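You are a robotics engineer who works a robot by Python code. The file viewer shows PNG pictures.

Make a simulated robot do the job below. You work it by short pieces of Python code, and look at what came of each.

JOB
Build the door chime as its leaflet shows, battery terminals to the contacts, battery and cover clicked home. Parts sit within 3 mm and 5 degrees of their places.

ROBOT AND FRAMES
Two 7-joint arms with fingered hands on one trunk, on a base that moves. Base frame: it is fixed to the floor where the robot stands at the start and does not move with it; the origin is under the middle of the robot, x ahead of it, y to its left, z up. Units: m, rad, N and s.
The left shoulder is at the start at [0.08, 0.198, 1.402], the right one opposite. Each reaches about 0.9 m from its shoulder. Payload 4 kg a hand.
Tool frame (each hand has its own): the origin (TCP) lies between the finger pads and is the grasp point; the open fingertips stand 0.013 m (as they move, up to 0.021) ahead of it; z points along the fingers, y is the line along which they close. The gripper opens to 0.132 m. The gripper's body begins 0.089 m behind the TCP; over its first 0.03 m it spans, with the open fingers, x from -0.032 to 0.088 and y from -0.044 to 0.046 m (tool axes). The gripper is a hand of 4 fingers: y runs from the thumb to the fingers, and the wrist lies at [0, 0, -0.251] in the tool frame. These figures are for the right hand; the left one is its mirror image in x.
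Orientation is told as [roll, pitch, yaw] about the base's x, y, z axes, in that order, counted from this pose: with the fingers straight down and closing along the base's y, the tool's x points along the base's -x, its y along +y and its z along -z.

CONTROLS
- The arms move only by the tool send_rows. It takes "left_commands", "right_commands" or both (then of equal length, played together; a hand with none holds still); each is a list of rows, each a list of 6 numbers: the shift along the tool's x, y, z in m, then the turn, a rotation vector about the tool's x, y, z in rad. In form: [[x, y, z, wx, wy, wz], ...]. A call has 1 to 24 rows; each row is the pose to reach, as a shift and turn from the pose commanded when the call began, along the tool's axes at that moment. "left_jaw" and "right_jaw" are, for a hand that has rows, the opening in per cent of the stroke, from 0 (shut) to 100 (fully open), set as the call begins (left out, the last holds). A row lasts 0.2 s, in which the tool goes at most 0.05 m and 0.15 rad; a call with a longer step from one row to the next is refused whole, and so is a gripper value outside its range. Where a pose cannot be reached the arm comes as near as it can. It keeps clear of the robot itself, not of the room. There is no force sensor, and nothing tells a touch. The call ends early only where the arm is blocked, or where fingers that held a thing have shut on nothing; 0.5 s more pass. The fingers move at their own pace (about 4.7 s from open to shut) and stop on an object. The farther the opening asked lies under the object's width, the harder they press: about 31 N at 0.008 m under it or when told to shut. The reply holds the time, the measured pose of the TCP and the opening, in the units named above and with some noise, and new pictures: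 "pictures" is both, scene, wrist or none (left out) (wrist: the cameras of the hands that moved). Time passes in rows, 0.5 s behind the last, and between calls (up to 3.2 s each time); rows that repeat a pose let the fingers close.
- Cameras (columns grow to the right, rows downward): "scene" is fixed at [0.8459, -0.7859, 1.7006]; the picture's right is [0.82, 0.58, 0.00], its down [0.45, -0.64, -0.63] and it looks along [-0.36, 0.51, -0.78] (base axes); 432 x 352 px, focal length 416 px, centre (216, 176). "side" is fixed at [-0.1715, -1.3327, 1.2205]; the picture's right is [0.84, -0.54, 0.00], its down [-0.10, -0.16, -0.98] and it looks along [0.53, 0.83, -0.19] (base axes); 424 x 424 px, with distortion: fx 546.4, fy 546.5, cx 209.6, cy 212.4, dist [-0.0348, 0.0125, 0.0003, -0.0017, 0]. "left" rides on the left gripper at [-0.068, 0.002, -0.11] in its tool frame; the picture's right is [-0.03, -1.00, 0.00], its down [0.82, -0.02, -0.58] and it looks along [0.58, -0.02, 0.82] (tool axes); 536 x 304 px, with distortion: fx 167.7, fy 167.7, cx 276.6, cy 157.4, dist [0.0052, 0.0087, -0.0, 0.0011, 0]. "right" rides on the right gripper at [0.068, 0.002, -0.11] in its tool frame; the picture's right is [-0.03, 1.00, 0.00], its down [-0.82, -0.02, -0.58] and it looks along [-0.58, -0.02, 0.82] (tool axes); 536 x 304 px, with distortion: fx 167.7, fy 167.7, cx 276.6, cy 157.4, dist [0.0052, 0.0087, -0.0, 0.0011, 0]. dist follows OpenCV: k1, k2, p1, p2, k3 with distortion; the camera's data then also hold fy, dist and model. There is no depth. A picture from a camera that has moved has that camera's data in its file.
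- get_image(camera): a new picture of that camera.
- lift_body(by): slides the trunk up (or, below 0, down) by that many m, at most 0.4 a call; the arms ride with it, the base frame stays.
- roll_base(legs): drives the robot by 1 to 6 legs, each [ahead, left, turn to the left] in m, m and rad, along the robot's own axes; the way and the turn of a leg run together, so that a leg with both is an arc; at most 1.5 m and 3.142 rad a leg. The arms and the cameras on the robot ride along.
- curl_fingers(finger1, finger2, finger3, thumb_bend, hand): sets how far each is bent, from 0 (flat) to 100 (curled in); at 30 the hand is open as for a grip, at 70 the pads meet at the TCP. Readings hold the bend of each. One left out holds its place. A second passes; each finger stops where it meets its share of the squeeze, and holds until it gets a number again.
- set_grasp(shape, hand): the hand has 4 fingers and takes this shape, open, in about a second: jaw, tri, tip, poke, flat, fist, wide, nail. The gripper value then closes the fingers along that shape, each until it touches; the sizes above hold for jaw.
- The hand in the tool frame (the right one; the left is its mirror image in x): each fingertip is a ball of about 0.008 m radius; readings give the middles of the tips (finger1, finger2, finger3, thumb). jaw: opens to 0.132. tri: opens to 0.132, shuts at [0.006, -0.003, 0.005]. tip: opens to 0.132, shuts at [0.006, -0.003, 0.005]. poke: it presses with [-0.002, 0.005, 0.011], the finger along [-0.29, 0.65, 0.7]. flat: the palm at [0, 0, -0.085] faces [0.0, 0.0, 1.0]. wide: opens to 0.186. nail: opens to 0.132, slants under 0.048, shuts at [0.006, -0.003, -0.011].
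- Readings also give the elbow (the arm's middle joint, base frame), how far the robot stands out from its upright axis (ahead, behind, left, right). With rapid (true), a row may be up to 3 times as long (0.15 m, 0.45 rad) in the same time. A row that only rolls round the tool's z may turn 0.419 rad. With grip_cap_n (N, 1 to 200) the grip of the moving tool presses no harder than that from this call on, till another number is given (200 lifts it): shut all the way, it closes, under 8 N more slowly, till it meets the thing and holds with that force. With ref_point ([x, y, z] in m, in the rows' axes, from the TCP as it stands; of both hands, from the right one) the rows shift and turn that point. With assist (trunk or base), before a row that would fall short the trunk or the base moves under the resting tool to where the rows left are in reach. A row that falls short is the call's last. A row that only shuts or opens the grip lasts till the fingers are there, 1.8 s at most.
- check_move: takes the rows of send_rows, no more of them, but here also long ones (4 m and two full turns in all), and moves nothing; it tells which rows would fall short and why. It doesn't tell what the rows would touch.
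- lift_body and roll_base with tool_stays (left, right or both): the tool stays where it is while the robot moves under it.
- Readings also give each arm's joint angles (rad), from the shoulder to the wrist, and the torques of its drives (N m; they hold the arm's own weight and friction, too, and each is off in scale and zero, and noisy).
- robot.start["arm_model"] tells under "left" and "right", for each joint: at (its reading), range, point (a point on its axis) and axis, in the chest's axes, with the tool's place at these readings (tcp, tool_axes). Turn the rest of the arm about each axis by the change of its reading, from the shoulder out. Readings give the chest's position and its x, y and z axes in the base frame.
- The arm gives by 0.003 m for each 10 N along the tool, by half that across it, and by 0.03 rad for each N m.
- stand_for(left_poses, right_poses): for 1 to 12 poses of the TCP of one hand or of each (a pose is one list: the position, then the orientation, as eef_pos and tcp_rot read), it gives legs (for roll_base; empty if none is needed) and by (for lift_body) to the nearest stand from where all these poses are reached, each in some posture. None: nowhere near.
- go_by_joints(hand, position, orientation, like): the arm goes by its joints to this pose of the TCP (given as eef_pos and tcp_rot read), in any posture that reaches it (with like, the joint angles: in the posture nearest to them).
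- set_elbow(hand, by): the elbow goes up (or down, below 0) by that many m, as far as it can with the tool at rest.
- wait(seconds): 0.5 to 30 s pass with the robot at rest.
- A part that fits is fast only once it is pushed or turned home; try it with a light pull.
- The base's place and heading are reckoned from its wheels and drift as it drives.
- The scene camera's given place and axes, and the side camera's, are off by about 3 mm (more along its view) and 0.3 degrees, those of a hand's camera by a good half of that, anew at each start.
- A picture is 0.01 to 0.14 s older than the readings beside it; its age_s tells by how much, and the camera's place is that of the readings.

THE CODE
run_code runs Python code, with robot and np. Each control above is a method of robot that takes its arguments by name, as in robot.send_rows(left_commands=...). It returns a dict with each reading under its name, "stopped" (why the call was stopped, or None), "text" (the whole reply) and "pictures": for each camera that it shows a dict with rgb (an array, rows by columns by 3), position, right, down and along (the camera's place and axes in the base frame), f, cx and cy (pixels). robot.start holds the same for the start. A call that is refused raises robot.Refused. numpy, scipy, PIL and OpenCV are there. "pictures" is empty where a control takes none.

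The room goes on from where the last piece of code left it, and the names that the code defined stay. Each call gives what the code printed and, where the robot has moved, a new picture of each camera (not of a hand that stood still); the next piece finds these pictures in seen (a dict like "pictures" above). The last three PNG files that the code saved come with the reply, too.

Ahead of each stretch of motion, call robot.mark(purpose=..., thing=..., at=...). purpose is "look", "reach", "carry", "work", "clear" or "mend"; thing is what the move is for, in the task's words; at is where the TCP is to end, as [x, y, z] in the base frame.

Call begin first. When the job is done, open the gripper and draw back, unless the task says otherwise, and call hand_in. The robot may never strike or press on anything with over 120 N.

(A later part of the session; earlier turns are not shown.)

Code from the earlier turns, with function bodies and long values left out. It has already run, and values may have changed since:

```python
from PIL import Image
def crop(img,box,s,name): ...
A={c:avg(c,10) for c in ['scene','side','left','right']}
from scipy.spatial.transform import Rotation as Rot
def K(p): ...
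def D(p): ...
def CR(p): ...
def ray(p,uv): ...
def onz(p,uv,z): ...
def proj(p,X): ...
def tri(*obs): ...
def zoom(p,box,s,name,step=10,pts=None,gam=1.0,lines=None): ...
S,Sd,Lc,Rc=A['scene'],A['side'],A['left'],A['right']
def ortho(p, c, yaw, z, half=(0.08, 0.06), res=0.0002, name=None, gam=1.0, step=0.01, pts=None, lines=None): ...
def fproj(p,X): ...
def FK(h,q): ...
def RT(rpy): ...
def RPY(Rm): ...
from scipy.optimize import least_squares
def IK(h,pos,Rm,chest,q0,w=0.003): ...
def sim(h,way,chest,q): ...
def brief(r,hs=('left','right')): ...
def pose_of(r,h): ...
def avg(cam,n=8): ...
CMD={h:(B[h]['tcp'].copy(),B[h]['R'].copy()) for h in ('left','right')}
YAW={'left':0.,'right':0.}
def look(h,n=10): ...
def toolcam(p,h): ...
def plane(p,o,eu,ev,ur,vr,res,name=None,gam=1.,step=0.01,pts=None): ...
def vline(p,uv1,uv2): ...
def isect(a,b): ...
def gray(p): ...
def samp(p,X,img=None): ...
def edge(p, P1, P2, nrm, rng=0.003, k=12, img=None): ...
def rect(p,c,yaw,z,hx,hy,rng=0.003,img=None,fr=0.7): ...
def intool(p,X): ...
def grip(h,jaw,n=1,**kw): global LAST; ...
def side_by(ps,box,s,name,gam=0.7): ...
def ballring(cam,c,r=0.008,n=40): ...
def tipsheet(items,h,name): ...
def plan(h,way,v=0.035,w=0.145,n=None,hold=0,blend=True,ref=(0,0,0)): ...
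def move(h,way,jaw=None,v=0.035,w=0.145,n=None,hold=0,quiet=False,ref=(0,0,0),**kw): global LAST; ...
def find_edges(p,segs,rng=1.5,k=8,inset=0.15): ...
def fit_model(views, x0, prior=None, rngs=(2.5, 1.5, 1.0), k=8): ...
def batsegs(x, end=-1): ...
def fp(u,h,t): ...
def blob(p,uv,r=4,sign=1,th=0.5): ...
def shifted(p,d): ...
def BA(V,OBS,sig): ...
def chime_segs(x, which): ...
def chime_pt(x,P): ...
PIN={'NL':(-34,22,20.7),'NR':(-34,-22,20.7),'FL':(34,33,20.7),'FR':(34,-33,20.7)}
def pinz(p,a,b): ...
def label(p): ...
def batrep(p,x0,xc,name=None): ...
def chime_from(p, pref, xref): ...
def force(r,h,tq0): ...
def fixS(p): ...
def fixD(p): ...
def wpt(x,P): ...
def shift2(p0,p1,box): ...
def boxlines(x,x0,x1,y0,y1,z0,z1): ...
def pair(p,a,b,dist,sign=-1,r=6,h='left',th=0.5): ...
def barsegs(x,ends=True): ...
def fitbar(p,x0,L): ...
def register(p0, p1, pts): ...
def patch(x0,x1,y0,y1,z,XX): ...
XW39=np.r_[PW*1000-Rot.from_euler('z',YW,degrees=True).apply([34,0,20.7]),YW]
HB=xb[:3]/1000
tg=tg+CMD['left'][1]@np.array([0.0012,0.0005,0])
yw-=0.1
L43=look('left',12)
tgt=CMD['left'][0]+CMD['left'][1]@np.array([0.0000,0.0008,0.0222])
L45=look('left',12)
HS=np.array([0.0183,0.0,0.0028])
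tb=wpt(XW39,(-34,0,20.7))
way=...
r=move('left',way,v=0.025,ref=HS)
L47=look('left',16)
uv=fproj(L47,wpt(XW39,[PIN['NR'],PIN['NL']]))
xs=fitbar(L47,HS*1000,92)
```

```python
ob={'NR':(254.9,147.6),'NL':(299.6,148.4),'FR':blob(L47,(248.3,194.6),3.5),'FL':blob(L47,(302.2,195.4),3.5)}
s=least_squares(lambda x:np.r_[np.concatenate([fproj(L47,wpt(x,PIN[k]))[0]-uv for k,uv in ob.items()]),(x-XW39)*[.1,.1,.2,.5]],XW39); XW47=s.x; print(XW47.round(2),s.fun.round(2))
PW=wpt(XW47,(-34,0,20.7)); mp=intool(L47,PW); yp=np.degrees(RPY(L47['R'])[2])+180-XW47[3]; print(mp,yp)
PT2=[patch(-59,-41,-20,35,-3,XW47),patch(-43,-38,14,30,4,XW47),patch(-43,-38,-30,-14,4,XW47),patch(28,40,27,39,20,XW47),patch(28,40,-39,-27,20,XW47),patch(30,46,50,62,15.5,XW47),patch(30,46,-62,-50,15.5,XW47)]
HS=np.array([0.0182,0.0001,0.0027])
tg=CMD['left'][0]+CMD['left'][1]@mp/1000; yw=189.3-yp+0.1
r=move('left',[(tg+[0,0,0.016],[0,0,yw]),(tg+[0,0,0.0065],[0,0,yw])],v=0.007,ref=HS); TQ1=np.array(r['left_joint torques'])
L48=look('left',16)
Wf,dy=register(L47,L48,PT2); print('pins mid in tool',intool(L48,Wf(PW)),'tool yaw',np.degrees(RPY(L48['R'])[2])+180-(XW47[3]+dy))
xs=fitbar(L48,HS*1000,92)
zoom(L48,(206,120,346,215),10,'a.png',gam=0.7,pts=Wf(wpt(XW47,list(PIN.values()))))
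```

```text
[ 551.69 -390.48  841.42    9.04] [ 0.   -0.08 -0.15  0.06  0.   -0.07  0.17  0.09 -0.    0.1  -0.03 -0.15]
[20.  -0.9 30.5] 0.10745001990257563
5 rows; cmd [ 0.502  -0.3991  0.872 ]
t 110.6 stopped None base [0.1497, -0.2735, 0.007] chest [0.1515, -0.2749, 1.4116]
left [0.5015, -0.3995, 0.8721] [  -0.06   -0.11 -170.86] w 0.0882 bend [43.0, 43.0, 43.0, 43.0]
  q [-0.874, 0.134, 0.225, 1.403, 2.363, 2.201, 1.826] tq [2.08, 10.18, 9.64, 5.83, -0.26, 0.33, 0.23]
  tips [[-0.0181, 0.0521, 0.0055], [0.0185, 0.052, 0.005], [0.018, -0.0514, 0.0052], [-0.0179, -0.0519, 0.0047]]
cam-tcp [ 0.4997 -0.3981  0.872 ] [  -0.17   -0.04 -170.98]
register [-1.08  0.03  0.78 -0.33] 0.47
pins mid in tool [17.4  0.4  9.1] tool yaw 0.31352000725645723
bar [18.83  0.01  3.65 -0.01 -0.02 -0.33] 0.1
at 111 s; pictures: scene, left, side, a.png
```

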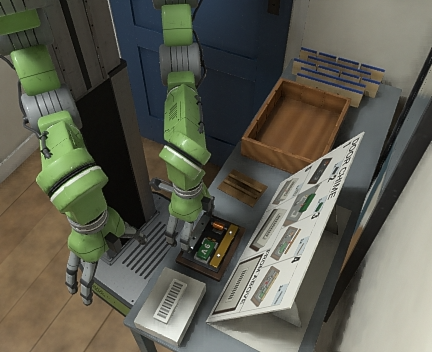

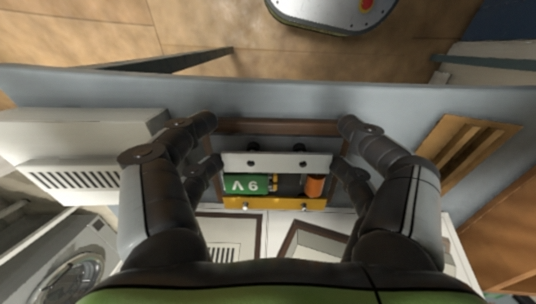

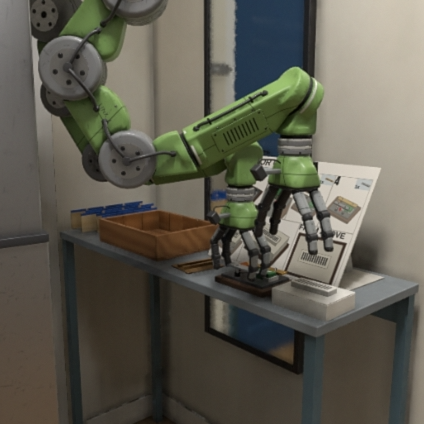

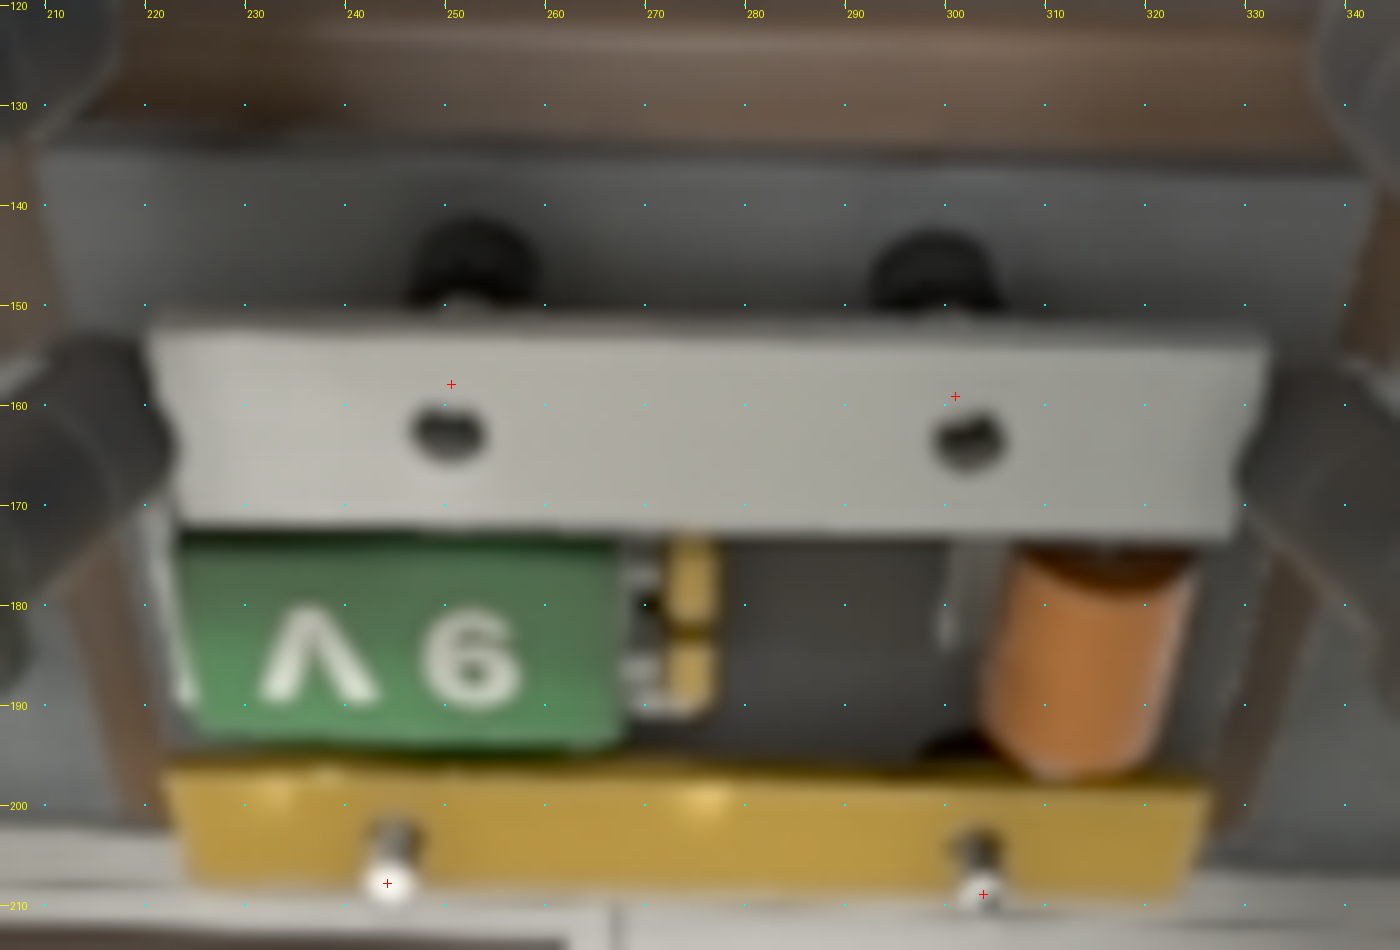

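```python
tg=tg+CMD['left'][1]@np.array([-0.0006,0.0002,0]); yw-=0.2
robot.mark(purpose='carry',thing='steel tone bar',at=[0.5014,-0.3994,0.860])
r=move('left',[(tg+[0,0,0.005],[0,0,yw]),(tg+[0,0,0.0],[0,0,yw])],v=0.002,ref=HS); force(r,'left',TQ1)
L49=look('left',16)
PT3=[patch(-9,9,-45,-15,20.3,XW47),patch(-11,11,-5,3,12,XW47),patch(-59,-43,-20,35,-3,XW47)]+PT2[3:]
PT3=[Wf(X) for X in PT3]; PW3=Wf(PW)
Wg,dy2=register(L48,L49,PT3); print('pins mid in tool',intool(L49,Wg(PW3)))
xs=fitbar(L49,HS*1000,92)
zoom(L49,(206,130,346,190),10,'a.png',gam=0.7)
```

```text
5 rows; cmd [ 0.5015 -0.3994  0.8655]
t 112.0 stopped None base [0.1497, -0.2735, 0.007] chest [0.1514, -0.2749, 1.4116]
left [0.5024, -0.3996, 0.864] [  -0.06   -0.11 -170.86] w 0.0875 bend [43.0, 43.0, 43.0, 43.0]
  q [-0.873, 0.143, 0.209, 1.389, 2.386, 2.166, 1.845] tq [2.27, 10.41, 9.54, 5.96, -0.43, 0.15, 0.26]
  tips [[-0.0181, 0.0521, 0.0055], [0.0185, 0.052, 0.005], [0.018, -0.0518, 0.0045], [-0.0179, -0.0519, 0.0047]]
force on hand [-0.8 -0.   0.2]
cam-tcp [ 0.501  -0.3994  0.8632] [  -0.13   -0.05 -170.97]
register [ 0.54 -1.19 -1.62  0.03] 0.36
pins mid in tool [16.7  0.1  1.9]
bar [18.46 -0.04  2.8   0.02 -0.05  0.27] 0.15
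at 112 s; pictures: scene, left, side, a.png
```

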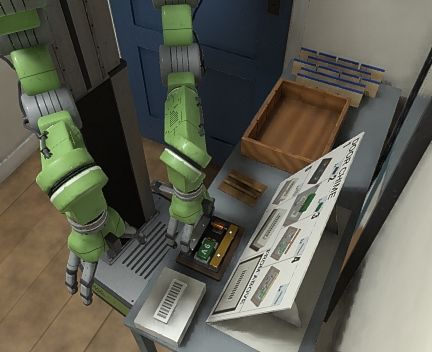

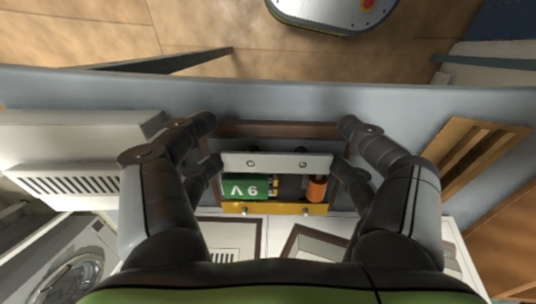

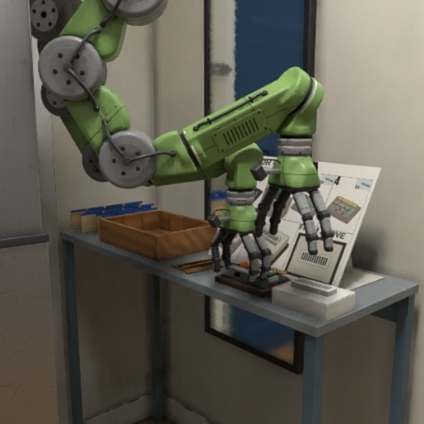

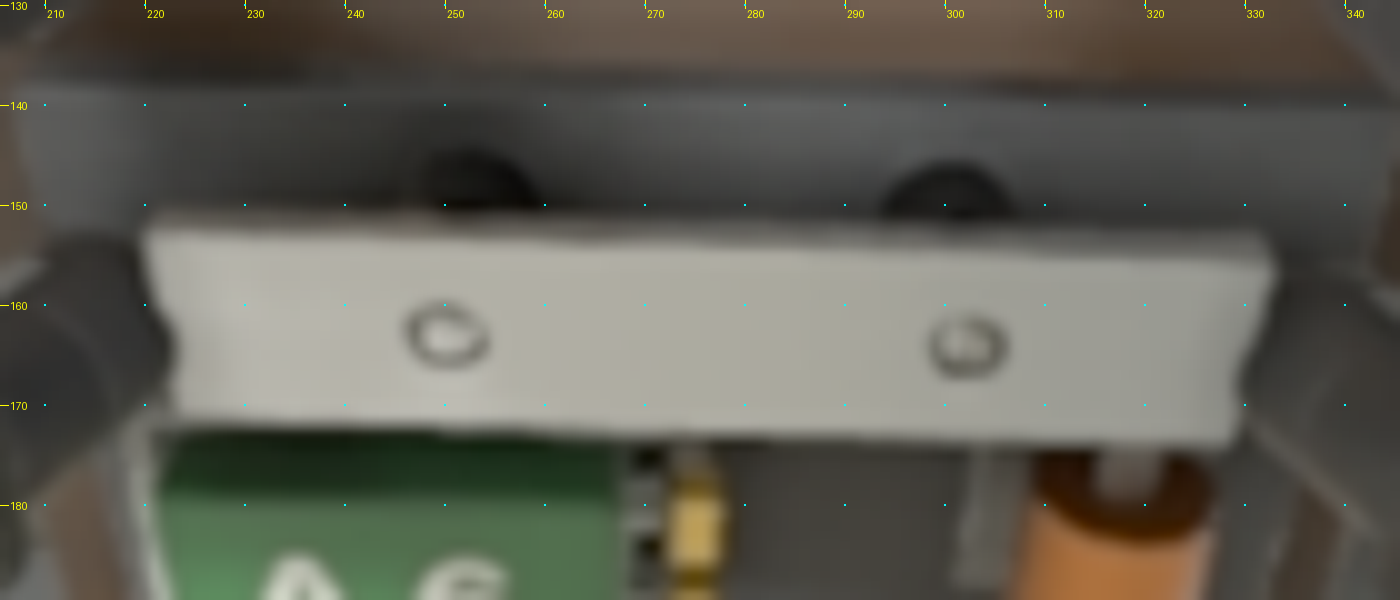

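```python
r=move('left',[(tg+[0,0,-0.0056],[0,0,yw])],v=0.002,ref=HS); force(r,'left',TQ1)
robot.mark(purpose='clear',thing='steel tone bar',at=[0.51,-0.19,0.92])
r=grip('left',0.106,n=5)
L50=look('left',16); xs=fitbar(L50,HS*1000,92)
Wg,dy2=register(L48,L50,PT3); print('pins mid in tool',intool(L50,Wg(PW3)))
zoom(L50,(196,130,356,230),9,'a.png',gam=0.7)
# the cover, from the resting right camera
R1=look('right',10)
def covsegs(x,which):
    return [(wpt(x,a),wpt(x,b)) for a,b in which]
def covE(hx,hy): return [((-hx,-hy,0),(-hx,hy,0)),((hx,-hy,0),(hx,hy,0)),((-hx,hy,0),(hx,hy,0)),((-hx,-hy,0),(hx,-hy,0))]
for nm,p in (('scene',fixS(S)),('right',R1)):
    x,e=fit_model([(p,lambda x:covsegs(x,covE(x[4],x[5])))],[569.5,-562.5,854.5,11.2,50,67.3],[9,9,.01,3,3,3],k=12); print(nm,x.round(2),round(e,2))
zoom(avg('side',8),(225,245,305,300),15,'b.png',gam=0.7)
```

```text
4 rows; cmd [ 0.5015 -0.3994  0.8599]
t 113.1 stopped None base [0.1497, -0.2734, 0.007] chest [0.1515, -0.2748, 1.4116]
left [0.5011, -0.3999, 0.859] [  -0.06   -0.11 -170.86] w 0.0883 bend [43.0, 43.0, 43.0, 43.0]
  q [-0.876, 0.147, 0.197, 1.381, 2.4, 2.142, 1.862] tq [1.72, 10.69, 9.46, 5.58, -0.29, 0.25, 0.28]
  tips [[-0.0181, 0.0521, 0.0055], [0.0185, 0.052, 0.005], [0.0181, -0.0519, 0.0052], [-0.0179, -0.0519, 0.0047]]
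force on hand [-0.5  1.   1.3]
t 114.9 stopped None base [0.1497, -0.2735, 0.007] chest [0.1514, -0.2748, 1.4116]
left [0.501, -0.3998, 0.8591] [  -0.06   -0.06 -170.86] w 0.1055 bend [38.0, 38.0, 38.0, 38.0]
  q [-0.876, 0.147, 0.199, 1.382, 2.4, 2.142, 1.862] tq [2.08, 10.16, 9.14, 5.14, -0.29, 0.31, 0.26]
  tips [[-0.0188, 0.0614, 0.0059], [0.0179, 0.0614, 0.0053], [0.0186, -0.0611, 0.0052], [-0.0182, -0.0613, 0.0046]]
cam-tcp [ 0.5007 -0.3993  0.8591] [  -0.1     0.02 -170.79]
bar [17.86  0.21  3.12  0.02  0.09 -0.47] 0.09
register [ 1.24 -0.46 -0.8   0.3 ] 0.41
pins mid in tool [17.8 -0.1 -3. ]
cam-tcp [ 0.4672 -0.6047  0.9844] [0.14 0.06 0.17]
scene [ 569.14 -562.26  854.5    11.28   50.09   67.2 ] 0.07
right [ 567.6  -563.05  854.5    11.18   50.88   67.98] 0.11
at 115 s; pictures: scene, left, side, a.png, b.png
```

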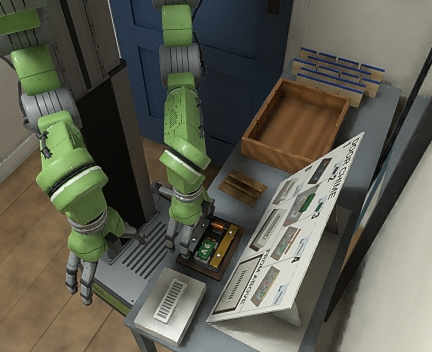

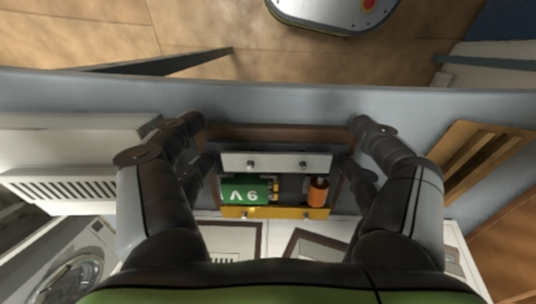

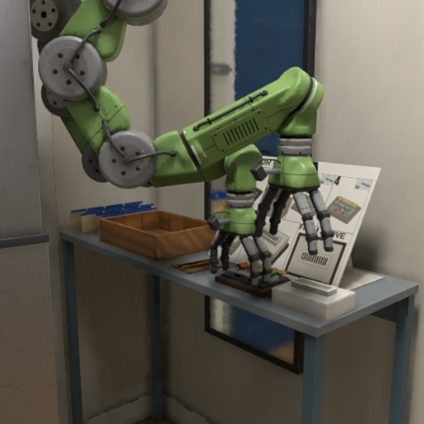

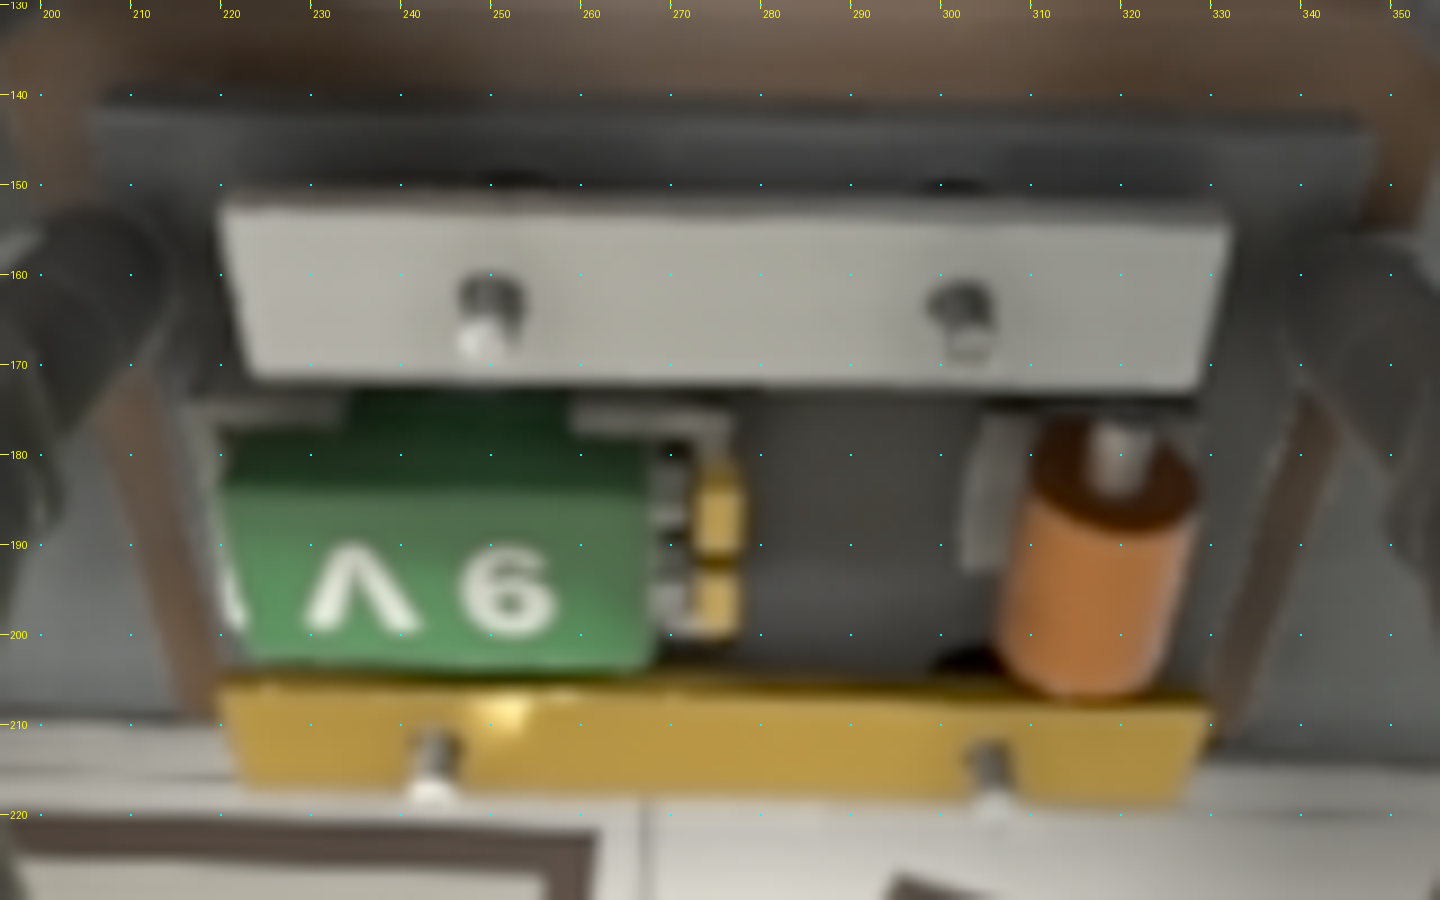

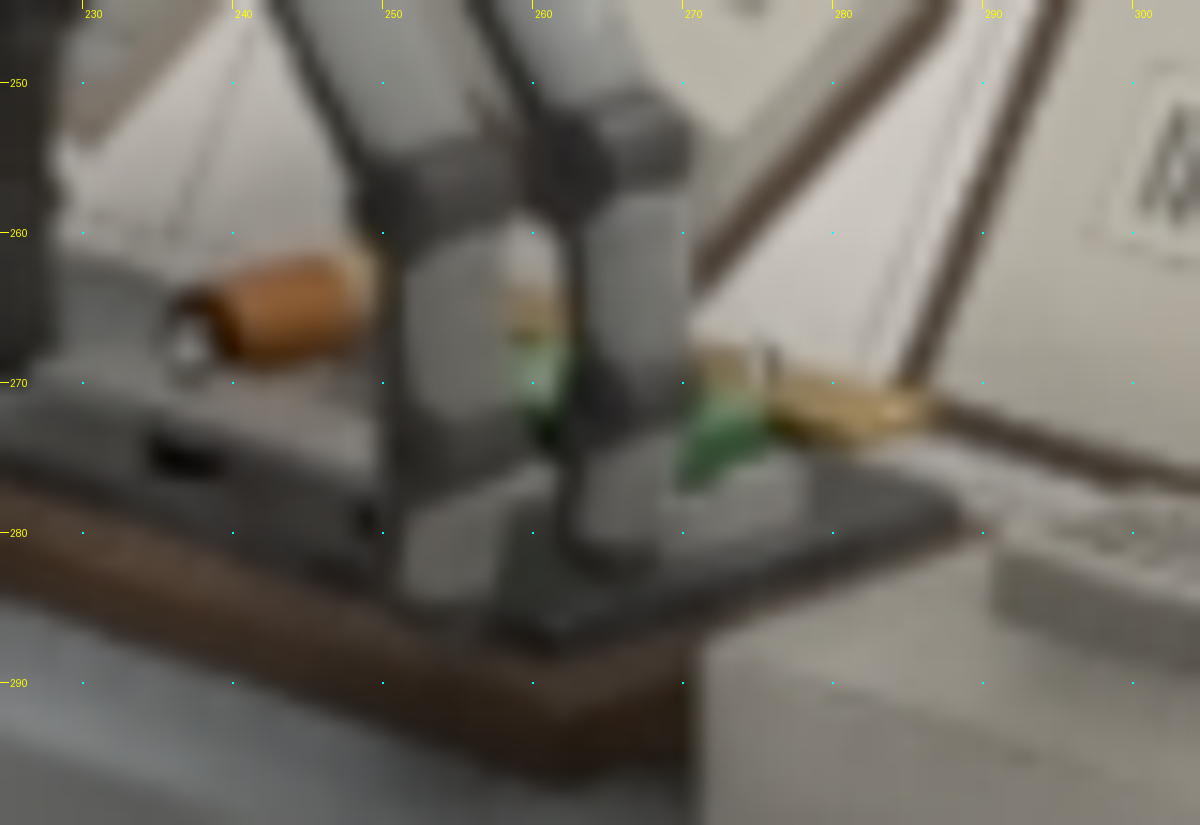

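```python
CMD['right']=(R1['tcp'].copy(),R1['R'].copy())
wl=[([0.501,-0.398,0.888],[0,0,189]),([0.505,-0.32,0.915],[0,0,165]),([0.512,-0.21,0.915],[0,0,100])]
wr=[([0.53,-0.595,0.96],[0,0,55]),([0.569,-0.572,0.915],[0,0,97]),([0.570,-0.570,0.89],[0,0,101.3])]
rl,Zl=plan('left',wl,v=0.02,w=0.13,n=17); rr,Zr=plan('right',wr,v=0.02,w=0.13,n=17)
ck=robot.check_move(left_commands=rl,right_commands=rr); print(ck['text'])
if ck['text'].startswith('every'):
    robot.mark(purpose='reach',thing='cover',at=[0.570,-0.570,0.846])
    r=robot.send_rows(left_commands=rl,right_commands=rr,right_jaw=0.116/0.132*100); LAST=r; brief(r)
    for h,Z in (('left',Zl),('right',Zr)): CMD[h]=(Z[-1][:3].copy(),RT(Z[-1][3:])); YAW[h]=Z[-1][5]
    R2=look('right',10); L51=look('left',16); S51=avg('scene',8); Sd51=avg('side',8)
    zoom(R2,(166,20,386,260),4.5,'a.png',gam=0.8,step=20)
    zoom(L51,(206,160,346,250),9,'b.png',gam=0.7)
```

```text
every row is in reach
left fingertips at the last pose, as now bent (base frame): [[0.449, -0.203, 0.909], [0.455, -0.238, 0.909], [0.575, -0.217, 0.91], [0.569, -0.182, 0.91]]
right fingertips at the last pose, as now bent (base frame): [[0.501, -0.601, 0.888], [0.494, -0.566, 0.888], [0.639, -0.537, 0.888], [0.646, -0.572, 0.888]]
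t 119.3 stopped None base [0.1497, -0.2735, 0.007] chest [0.1511, -0.2741, 1.4121]
left [0.514, -0.2105, 0.9132] [ 0.06  0.23 99.81] w 0.1059 bend [38.0, 38.0, 38.0, 38.0]
  q [-0.442, -0.384, 0.627, 1.655, 2.213, 2.431, -0.319] tq [1.8, 5.33, 8.35, 5.23, -0.32, 0.24, 0.28]
  tips [[-0.0188, 0.0614, 0.0059], [0.0179, 0.0614, 0.0053], [0.0186, -0.0611, 0.0052], [-0.0182, -0.0613, 0.0046]]
right [0.5693, -0.5684, 0.8913] [  0.11   0.34 101.18] w 0.1152 bend [35.0, 35.0, 35.0, 36.0]
  q [0.279, -0.424, 0.944, 1.21, 2.395, 2.143, -1.215] tq [0.23, 6.33, 10.92, 6.04, -0.08, -0.03, 0.02]
  tips [[0.0183, 0.0656, 0.0048], [-0.0171, 0.0664, 0.005], [-0.0181, -0.0662, 0.005], [0.0183, -0.0666, 0.005]]
cam-tcp [ 0.5691 -0.5696  0.8914] [  0.15   0.28 101.21]
cam-tcp [ 0.5131 -0.2092  0.9121] [ 0.05  0.13 99.91]
at 119 s; pictures: scene, right, left, side, a.png, b.png
```

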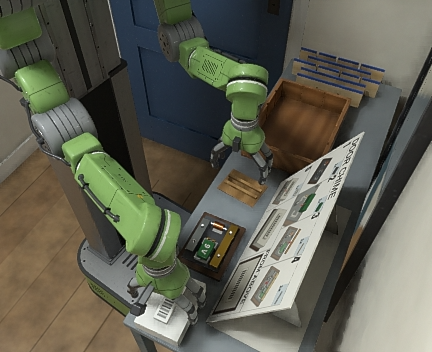

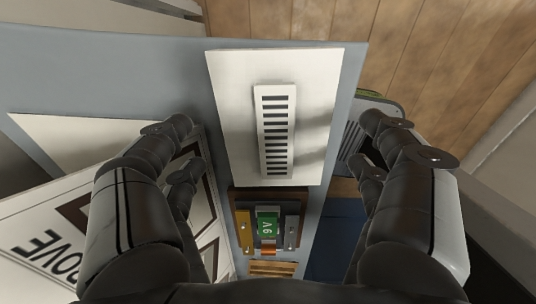

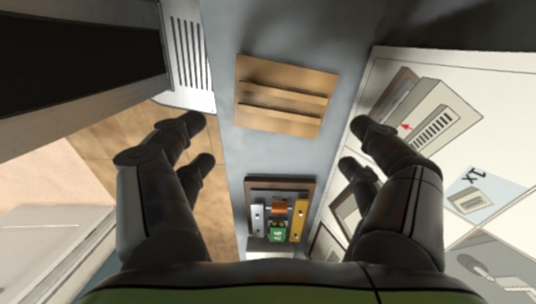

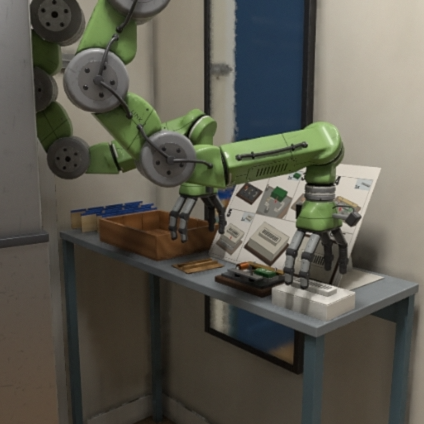

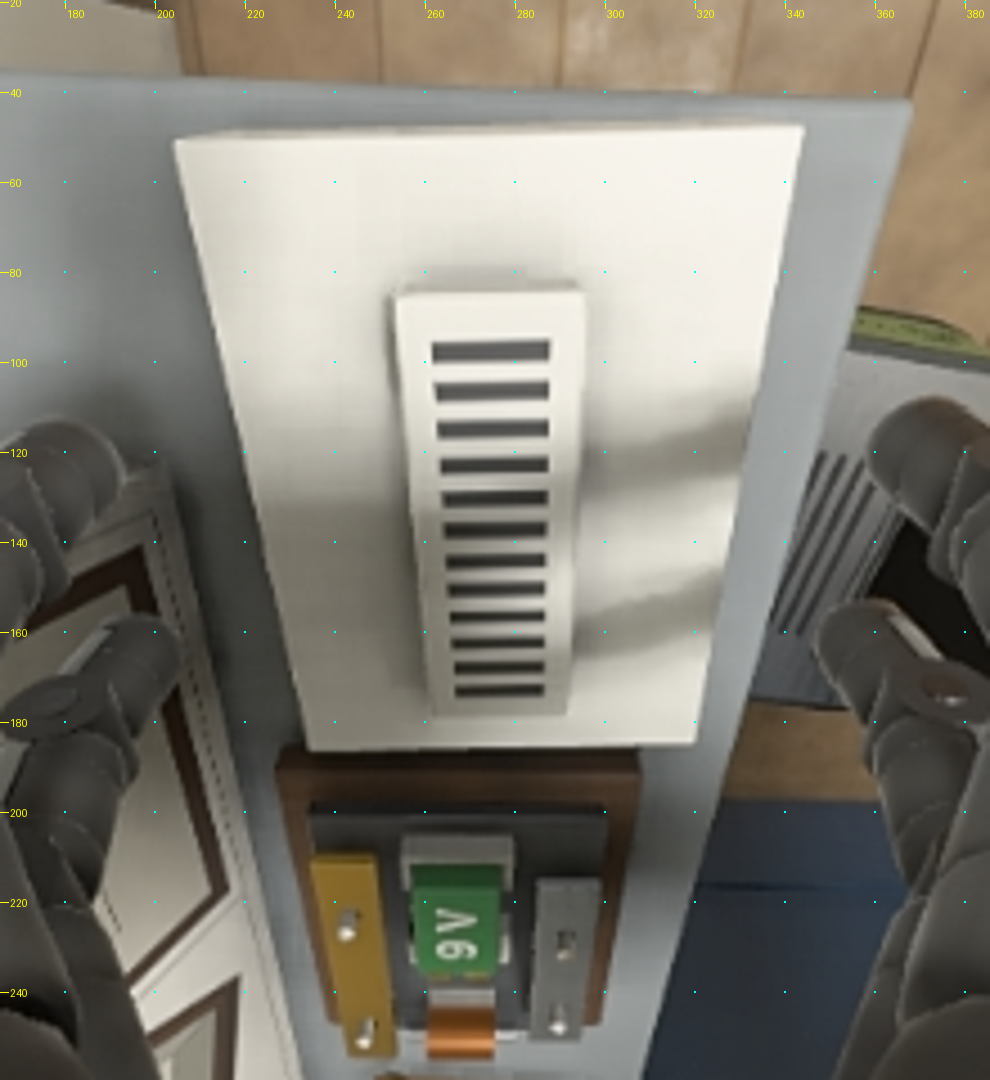

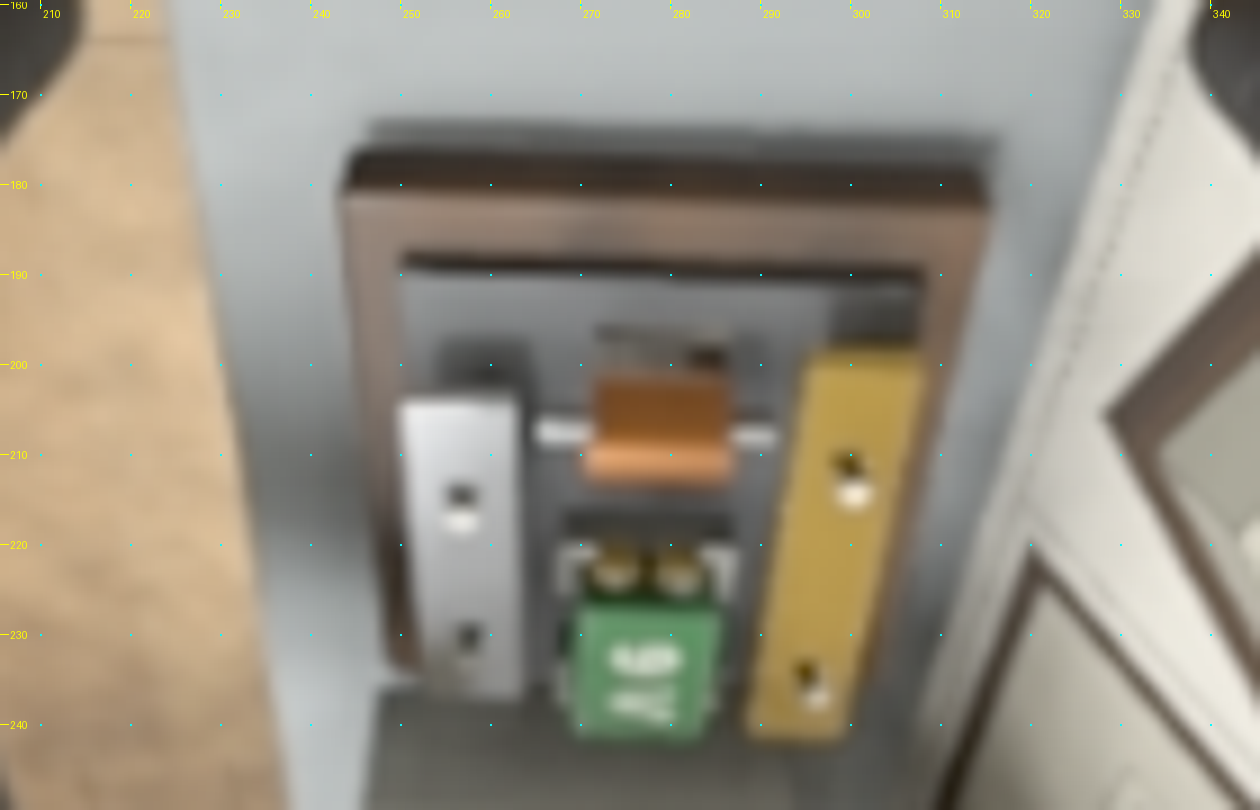

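```python
XC,e=fit_model([(R2,lambda x:covsegs(x,covE(x[4],x[5])))],[569.1,-562.3,854.5,11.2,50,67.2],[9,9,9,3,.01,3],k=12,rngs=(4,2.5,1.5,1)); print(XC.round(2),round(e,2),intool(R2,XC[:3]/1000))
ortho(R2,XC[:2]/1000,np.radians(XC[3]),XC[2]/1000+0.012,half=(0.075,0.055),res=0.0002,name='a.png')
BL=np.array([0.5922,-0.1288,0.8249]);BR=np.array([0.6495,-0.546,0.824]);TL=np.array([0.744,-0.1071,1.0856])
eu=(BR-BL)/np.linalg.norm(BR-BL); ev=(BL-TL)/np.linalg.norm(BL-TL)
plane(Rc,TL,eu,ev,(0.1,0.43),(0.14,0.31),0.0003,'b.png',step=0.02)
def tipsheetR(items,name):
    W=Image.new('RGB',(4*360,len(items)*360))
    for i,(p,y) in enumerate(items):
        T=toolcam(p,'right')
        for k,c in enumerate([(0.018,y,0.005),(-0.018,y,0.005),(-0.018,-y,0.005),(0.018,-y,0.005)]):
            u,v=fproj(T,np.array(c))[0].round().astype(int)
            zoom(T,(u-18,v-18,u+18,v+18),10,'/tmp/t.bmp',gam=0.5,lines=[ballring(T,c)]); W.paste(Image.open('/tmp/t.bmp'),(k*360,i*360))
    W.save(name)
tipsheetR([(A['right'],0.074),(R2,0.066)],'c.png')
```

```text
[ 568.74 -564.16  859.56   10.83   50.     67.13] 0.09 [-5.6 -0.8 31.8]
at 119 s; pictures: a.png, b.png, c.png
```

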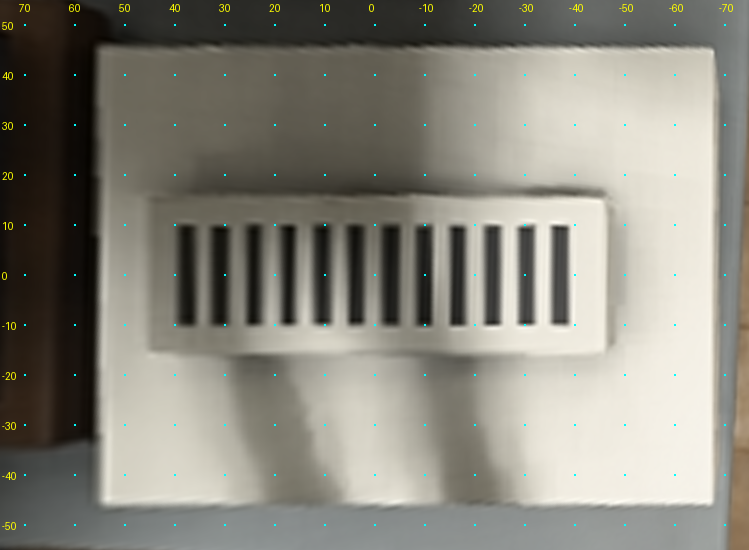

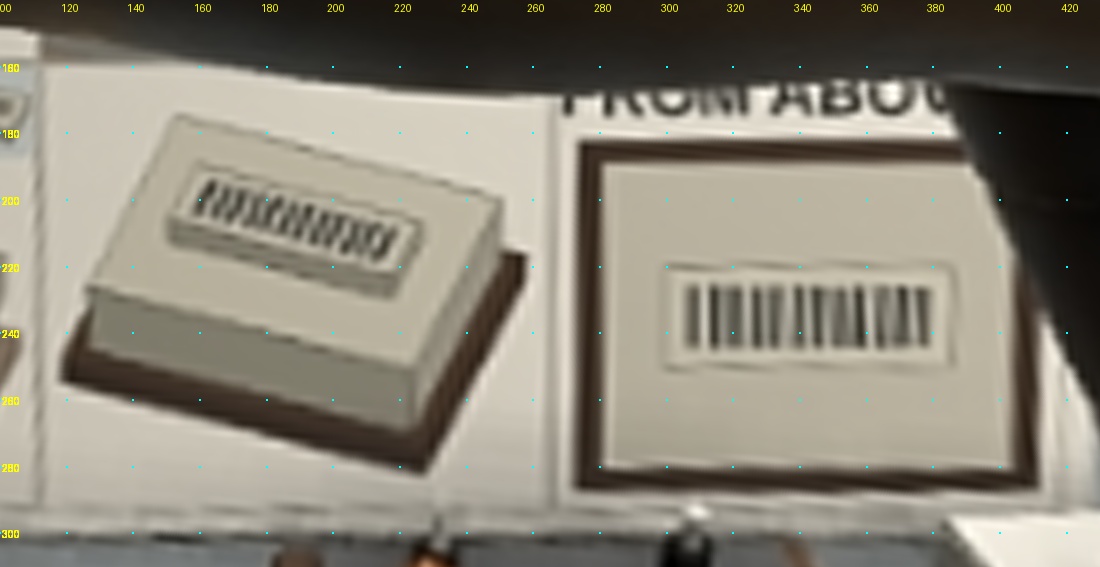

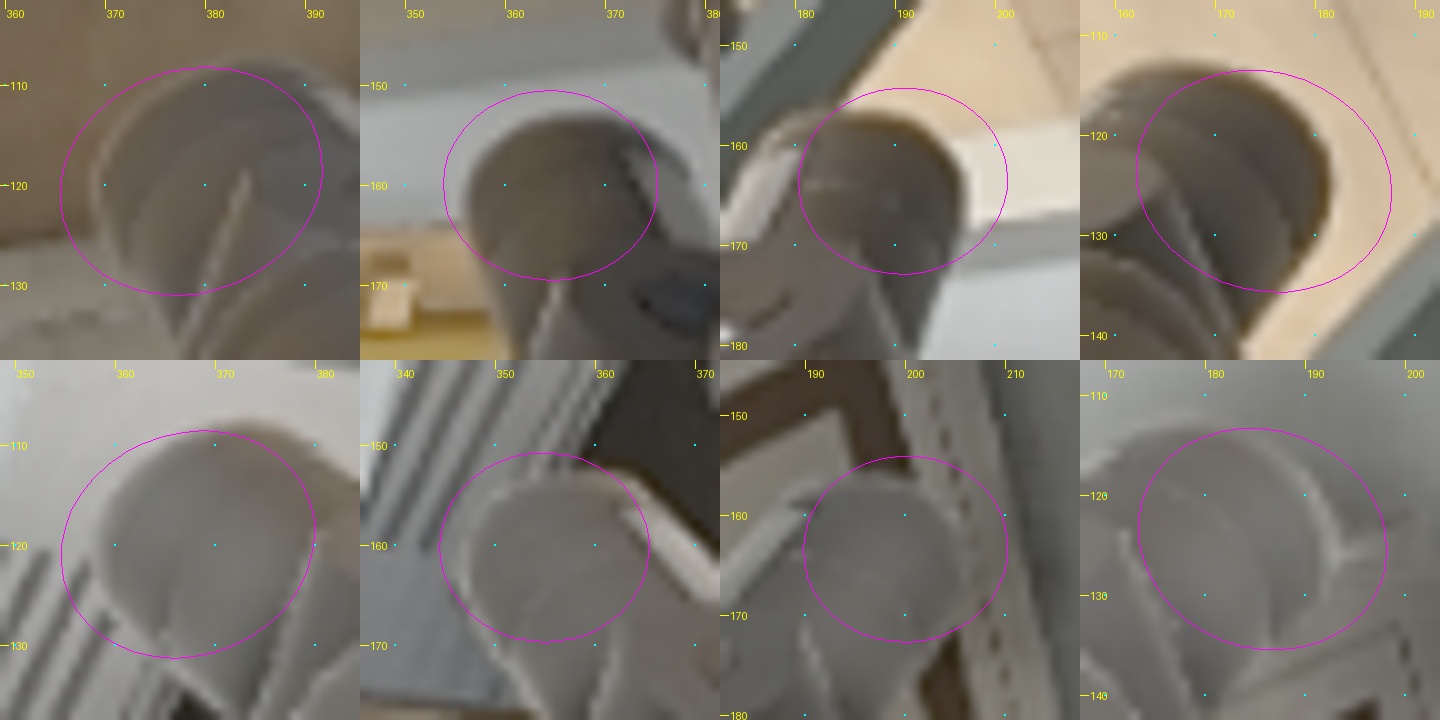

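```python
T=toolcam(R2,'right'); Pt=np.array([(0.018,0.074,0.005),(-0.018,0.074,0.005),(-0.018,-0.074,0.005),(0.018,-0.074,0.005)])
ob=fproj(T,Pt)+np.array([[3.0,-1.0],[1.9,0.35],[-4.0,0.15],[-5.8,-1.9]])
s=least_squares(lambda d:np.r_[(fproj(shifted(T,d),Pt)-ob).ravel()/0.35,d/[3,3,3,.18,.18,.18]],np.zeros(6)); dR=s.x; print(dR.round(2),s.fun[:8].round(1))
def fixR(p):
    return shifted(p,np.r_[p['R']@dR[:3],p['R']@dR[3:]])
XC,e=fit_model([(fixR(R2),lambda x:covsegs(x,covE(x[4],x[5])))],[569.1,-562.3,854.5,11.2,50,67.2],[9,9,9,3,.01,3],k=12,rngs=(4,2.5,1.5,1)); mc=intool(R2,XC[:3]/1000); print(XC.round(2),round(e,2),mc)
yw=101.3+(XC[3]+90-np.degrees(RPY(R2['R'])[2]))
tgt=CMD['right'][0]+CMD['right'][1]@(mc+[7,0,9])/1000; print(tgt,yw)
robot.mark(purpose='reach',thing='cover',at=tgt.tolist())
r=move('right',[(tgt,[0,0,yw])],v=0.012)
R3=look('right',10)
zoom(R3,(146,20,406,260),4.5,'a.png',gam=0.8,step=20)
XC3,e=fit_model([(fixR(R3),lambda x:covsegs(x,covE(x[4],x[5])))],XC,[9,9,9,3,.01,3],k=12,rngs=(4,2.5,1.5,1)); print(XC3.round(2),round(e,2),intool(R3,XC3[:3]/1000))
```

```text
[-2.79  0.79  4.07  0.05 -0.02 -0.15] [-0.  -0.7  0.   0.1 -0.7 -0.3  0.7  0.9]
[ 567.35 -561.54  855.51   10.98   50.     67.15] 0.1 [-8.4  0.  35.8]
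[ 0.56972568 -0.56862714  0.8452    ] 101.0742433719964
5 rows; cmd [ 0.5697 -0.5686  0.8452]
t 120.8 stopped None base [0.1497, -0.2735, 0.007] chest [0.1512, -0.2741, 1.4121]
right [0.5707, -0.5676, 0.8492] [  0.23   0.23 101.18] w 0.1152 bend [35.0, 35.0, 35.0, 36.0]
  q [0.274, -0.367, 0.82, 1.171, 2.48, 1.99, -1.122] tq [-0.42, 6.27, 10.49, 6.06, 0.04, -0.17, 0.11]
  tips [[0.0183, 0.0656, 0.0048], [-0.0171, 0.0664, 0.005], [-0.0181, -0.0662, 0.005], [0.0183, -0.0666, 0.005]]
cam-tcp [ 0.5699 -0.5676  0.8475] [  0.16   0.23 101.19]
[ 567.89 -561.36  854.49   11.01   50.     67.26] 0.09 [-6.5  0.8 -7. ]
at 121 s; pictures: scene, right, side, a.png
```

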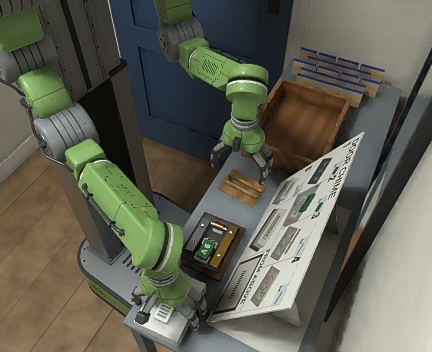

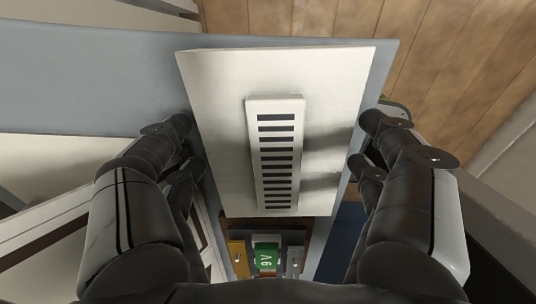

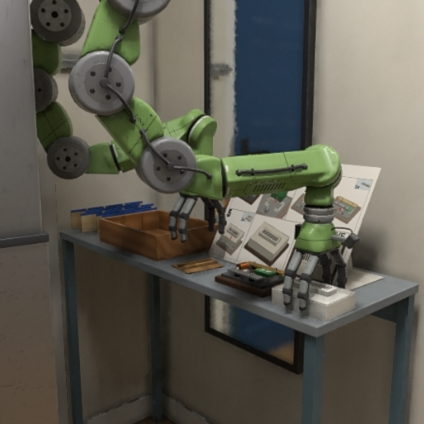

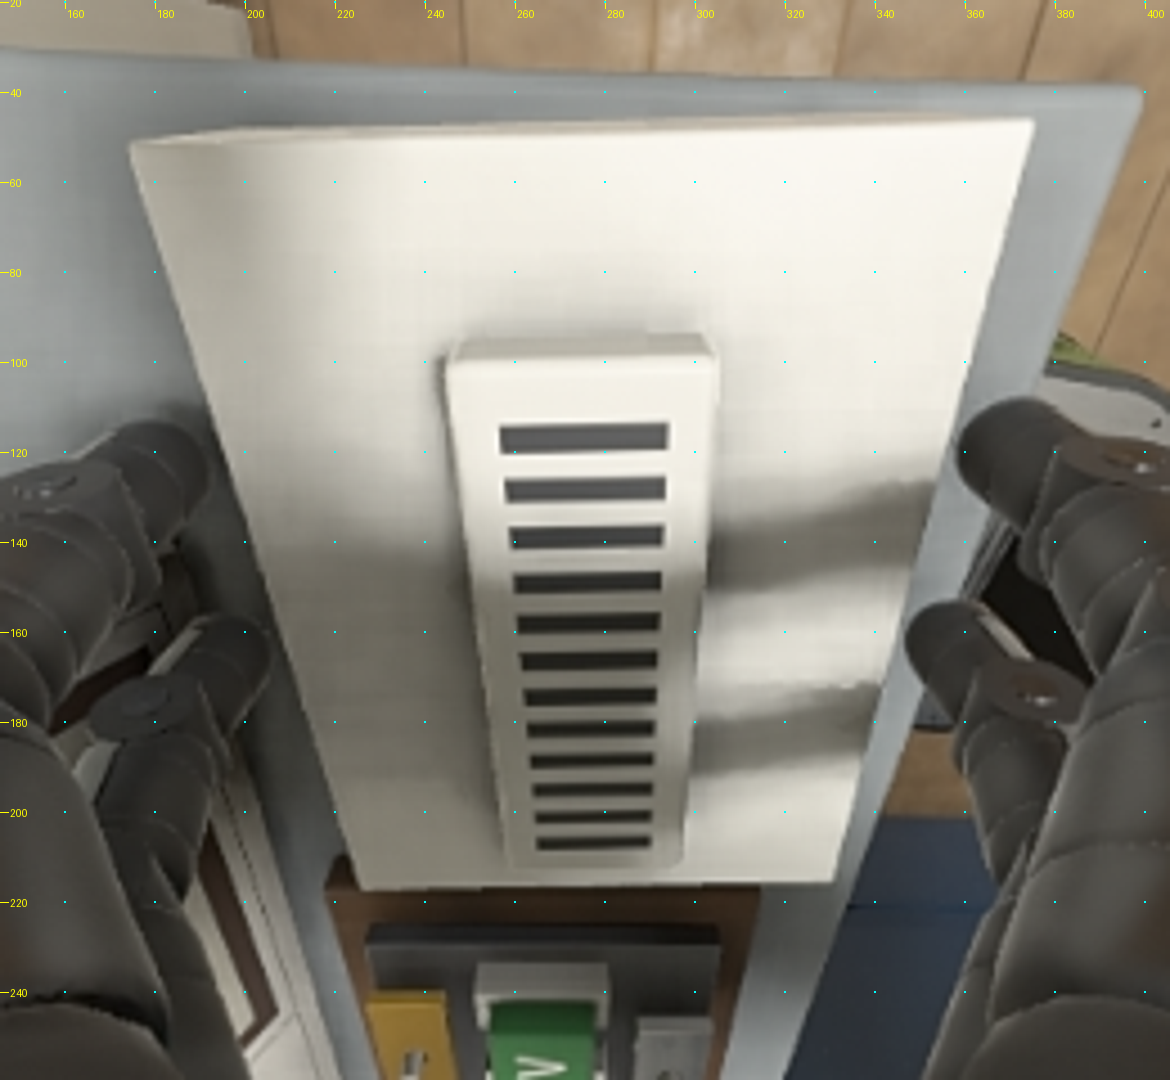

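```python
r=grip('right',0.094,n=7,grip_cap_n=24)
robot.mark(purpose='carry',thing='cover',at=[0.5527,-0.397,0.862])
r=move('right',[(tgt+[0,0,0.03],[0,0,yw])],v=0.01)
R4=look('right',10)
def covtool(p,x0=(-6.5,0,-7,0,0,0)):
    def sg(x):
        c=np.array(x[:3])/1000; Rm=Rot.from_rotvec(np.radians(x[3:6])).as_matrix(); V=lambda a,b:c+Rm@np.array([a*0.0672,b*0.05,0])
        return [(V(1,-1),V(1,1)),(V(-1,-1),V(-1,1)),(V(-1,1),V(1,1)),(V(-1,-1),V(1,-1))]
    x,e=fit_model([(shifted(toolcam(p,'right'),dR),sg)],x0,[9,9,9,3,3,3],k=16,rngs=(4,2.5,1.5,1)); print('cover in tool',x.round(2),round(e,2)); return x
covtool(R3); xcv=covtool(R4)
```

```text
t 123.7 stopped None base [0.1497, -0.2735, 0.007] chest [0.1511, -0.2741, 1.4121]
right [0.5708, -0.5671, 0.8493] [  0.11   0.34 101.18] w 0.0959 bend [42.0, 42.0, 41.0, 42.0]
  q [0.272, -0.367, 0.82, 1.173, 2.48, 1.988, -1.121] tq [-0.23, 6.62, 10.33, 5.52, -0.01, -0.08, 0.08]
  tips [[0.0188, 0.0554, 0.0055], [-0.0175, 0.0547, 0.0063], [-0.0175, -0.0557, 0.0056], [0.0184, -0.0561, 0.0057]]
5 rows; cmd [ 0.5697 -0.5686  0.8752]
t 125.2 stopped None base [0.1497, -0.2735, 0.007] chest [0.1512, -0.2741, 1.4121]
right [0.5718, -0.5667, 0.879] [  0.11   0.34 101.18] w 0.095 bend [42.0, 42.0, 41.0, 41.0]
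  q [0.274, -0.405, 0.901, 1.204, 2.421, 2.096, -1.182] tq [0.1, 6.97, 11.18, 5.85, -0.1, 0.02, 0.02]
  tips [[0.0183, 0.054, 0.0057], [-0.018, 0.0548, 0.0048], [-0.0184, -0.0561, 0.0048], [0.0182, -0.0562, 0.0051]]
cam-tcp [ 0.57   -0.5694  0.8779] [  0.09   0.35 101.17]
cover in tool [-6.44  0.95 -7.04  0.4  -0.3   0.18] 0.12
cover in tool [-6.12 -0.61 -7.13  0.15 -0.38 -0.19] 0.12
at 125 s; pictures: scene, right, side
```

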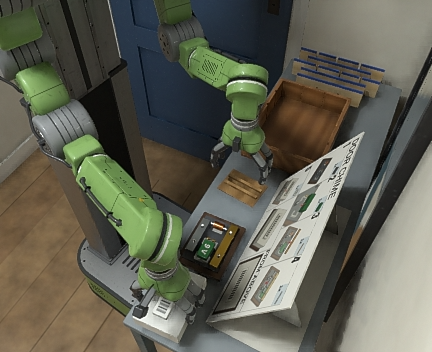

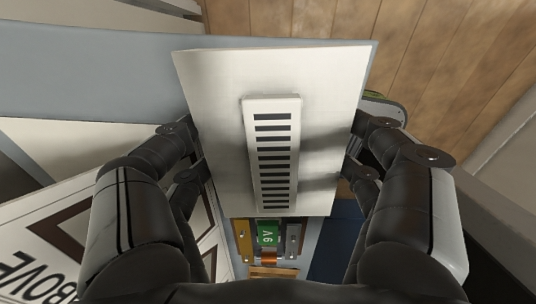

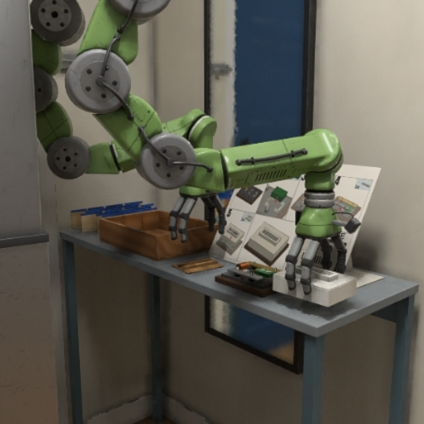

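```python
HC=xcv[:3]/1000
way=[([0.568,-0.555,0.902],[0,0,101]),([0.560,-0.48,0.908],[0,0,100]),([0.552,-0.405,0.906],[0,0,99]),([0.5508,-0.3897,0.901],[0,0,98.6]),([0.5508,-0.3897,0.8925],[0,0,98.6])]
rows,Z=plan('right',way,v=0.02,ref=HC); ck=robot.check_move(right_commands=rows); print(ck['text'])
if ck['text'].startswith('every'):
    robot.mark(purpose='carry',thing='cover',at=[0.5515,-0.396,0.860])
    r=move('right',way,v=0.02,ref=HC)
    R5=look('right',10); L52=look('left',16); S52=avg('scene',8); Sd52=avg('side',8); covtool(R5)
    zoom(R5,(166,10,386,90),6.5,'a.png',gam=0.7)
    zoom(L52,(216,160,346,250),9,'b.png',gam=0.7)
    zoom(Sd52,(205,235,305,305),12,'c.png',gam=0.7)
```

```text
every row is in reach
right fingertips at the last pose, as now bent (base frame): [[0.501, -0.421, 0.882], [0.494, -0.385, 0.883], [0.604, -0.369, 0.883], [0.61, -0.404, 0.883]]
11 rows; cmd [ 0.5511 -0.3958  0.8854]
t 128.0 stopped None base [0.1497, -0.2735, 0.007] chest [0.1512, -0.2738, 1.4121]
right [0.5513, -0.3949, 0.8896] [ 0.11  0.06 98.43] w 0.0953 bend [42.0, 42.0, 41.0, 41.0]
  q [-0.234, -0.466, 0.869, 1.351, 2.372, 2.185, -0.681] tq [0.02, 5.81, 10.33, 5.89, 0.0, -0.08, 0.1]
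  tips [[0.0183, 0.054, 0.0057], [-0.017, 0.0545, 0.0056], [-0.0184, -0.0561, 0.0048], [0.0189, -0.0578, 0.0058]]
cam-tcp [ 0.552  -0.3955  0.8896] [ 0.05  0.07 98.46]
cam-tcp [ 0.5132 -0.209   0.9121] [ 0.06  0.14 99.93]
cover in tool [-5.01 -0.65 -7.18  0.36 -0.54 -0.23] 0.13
at 128 s; pictures: scene, right, side, a.png, b.png, c.png
```

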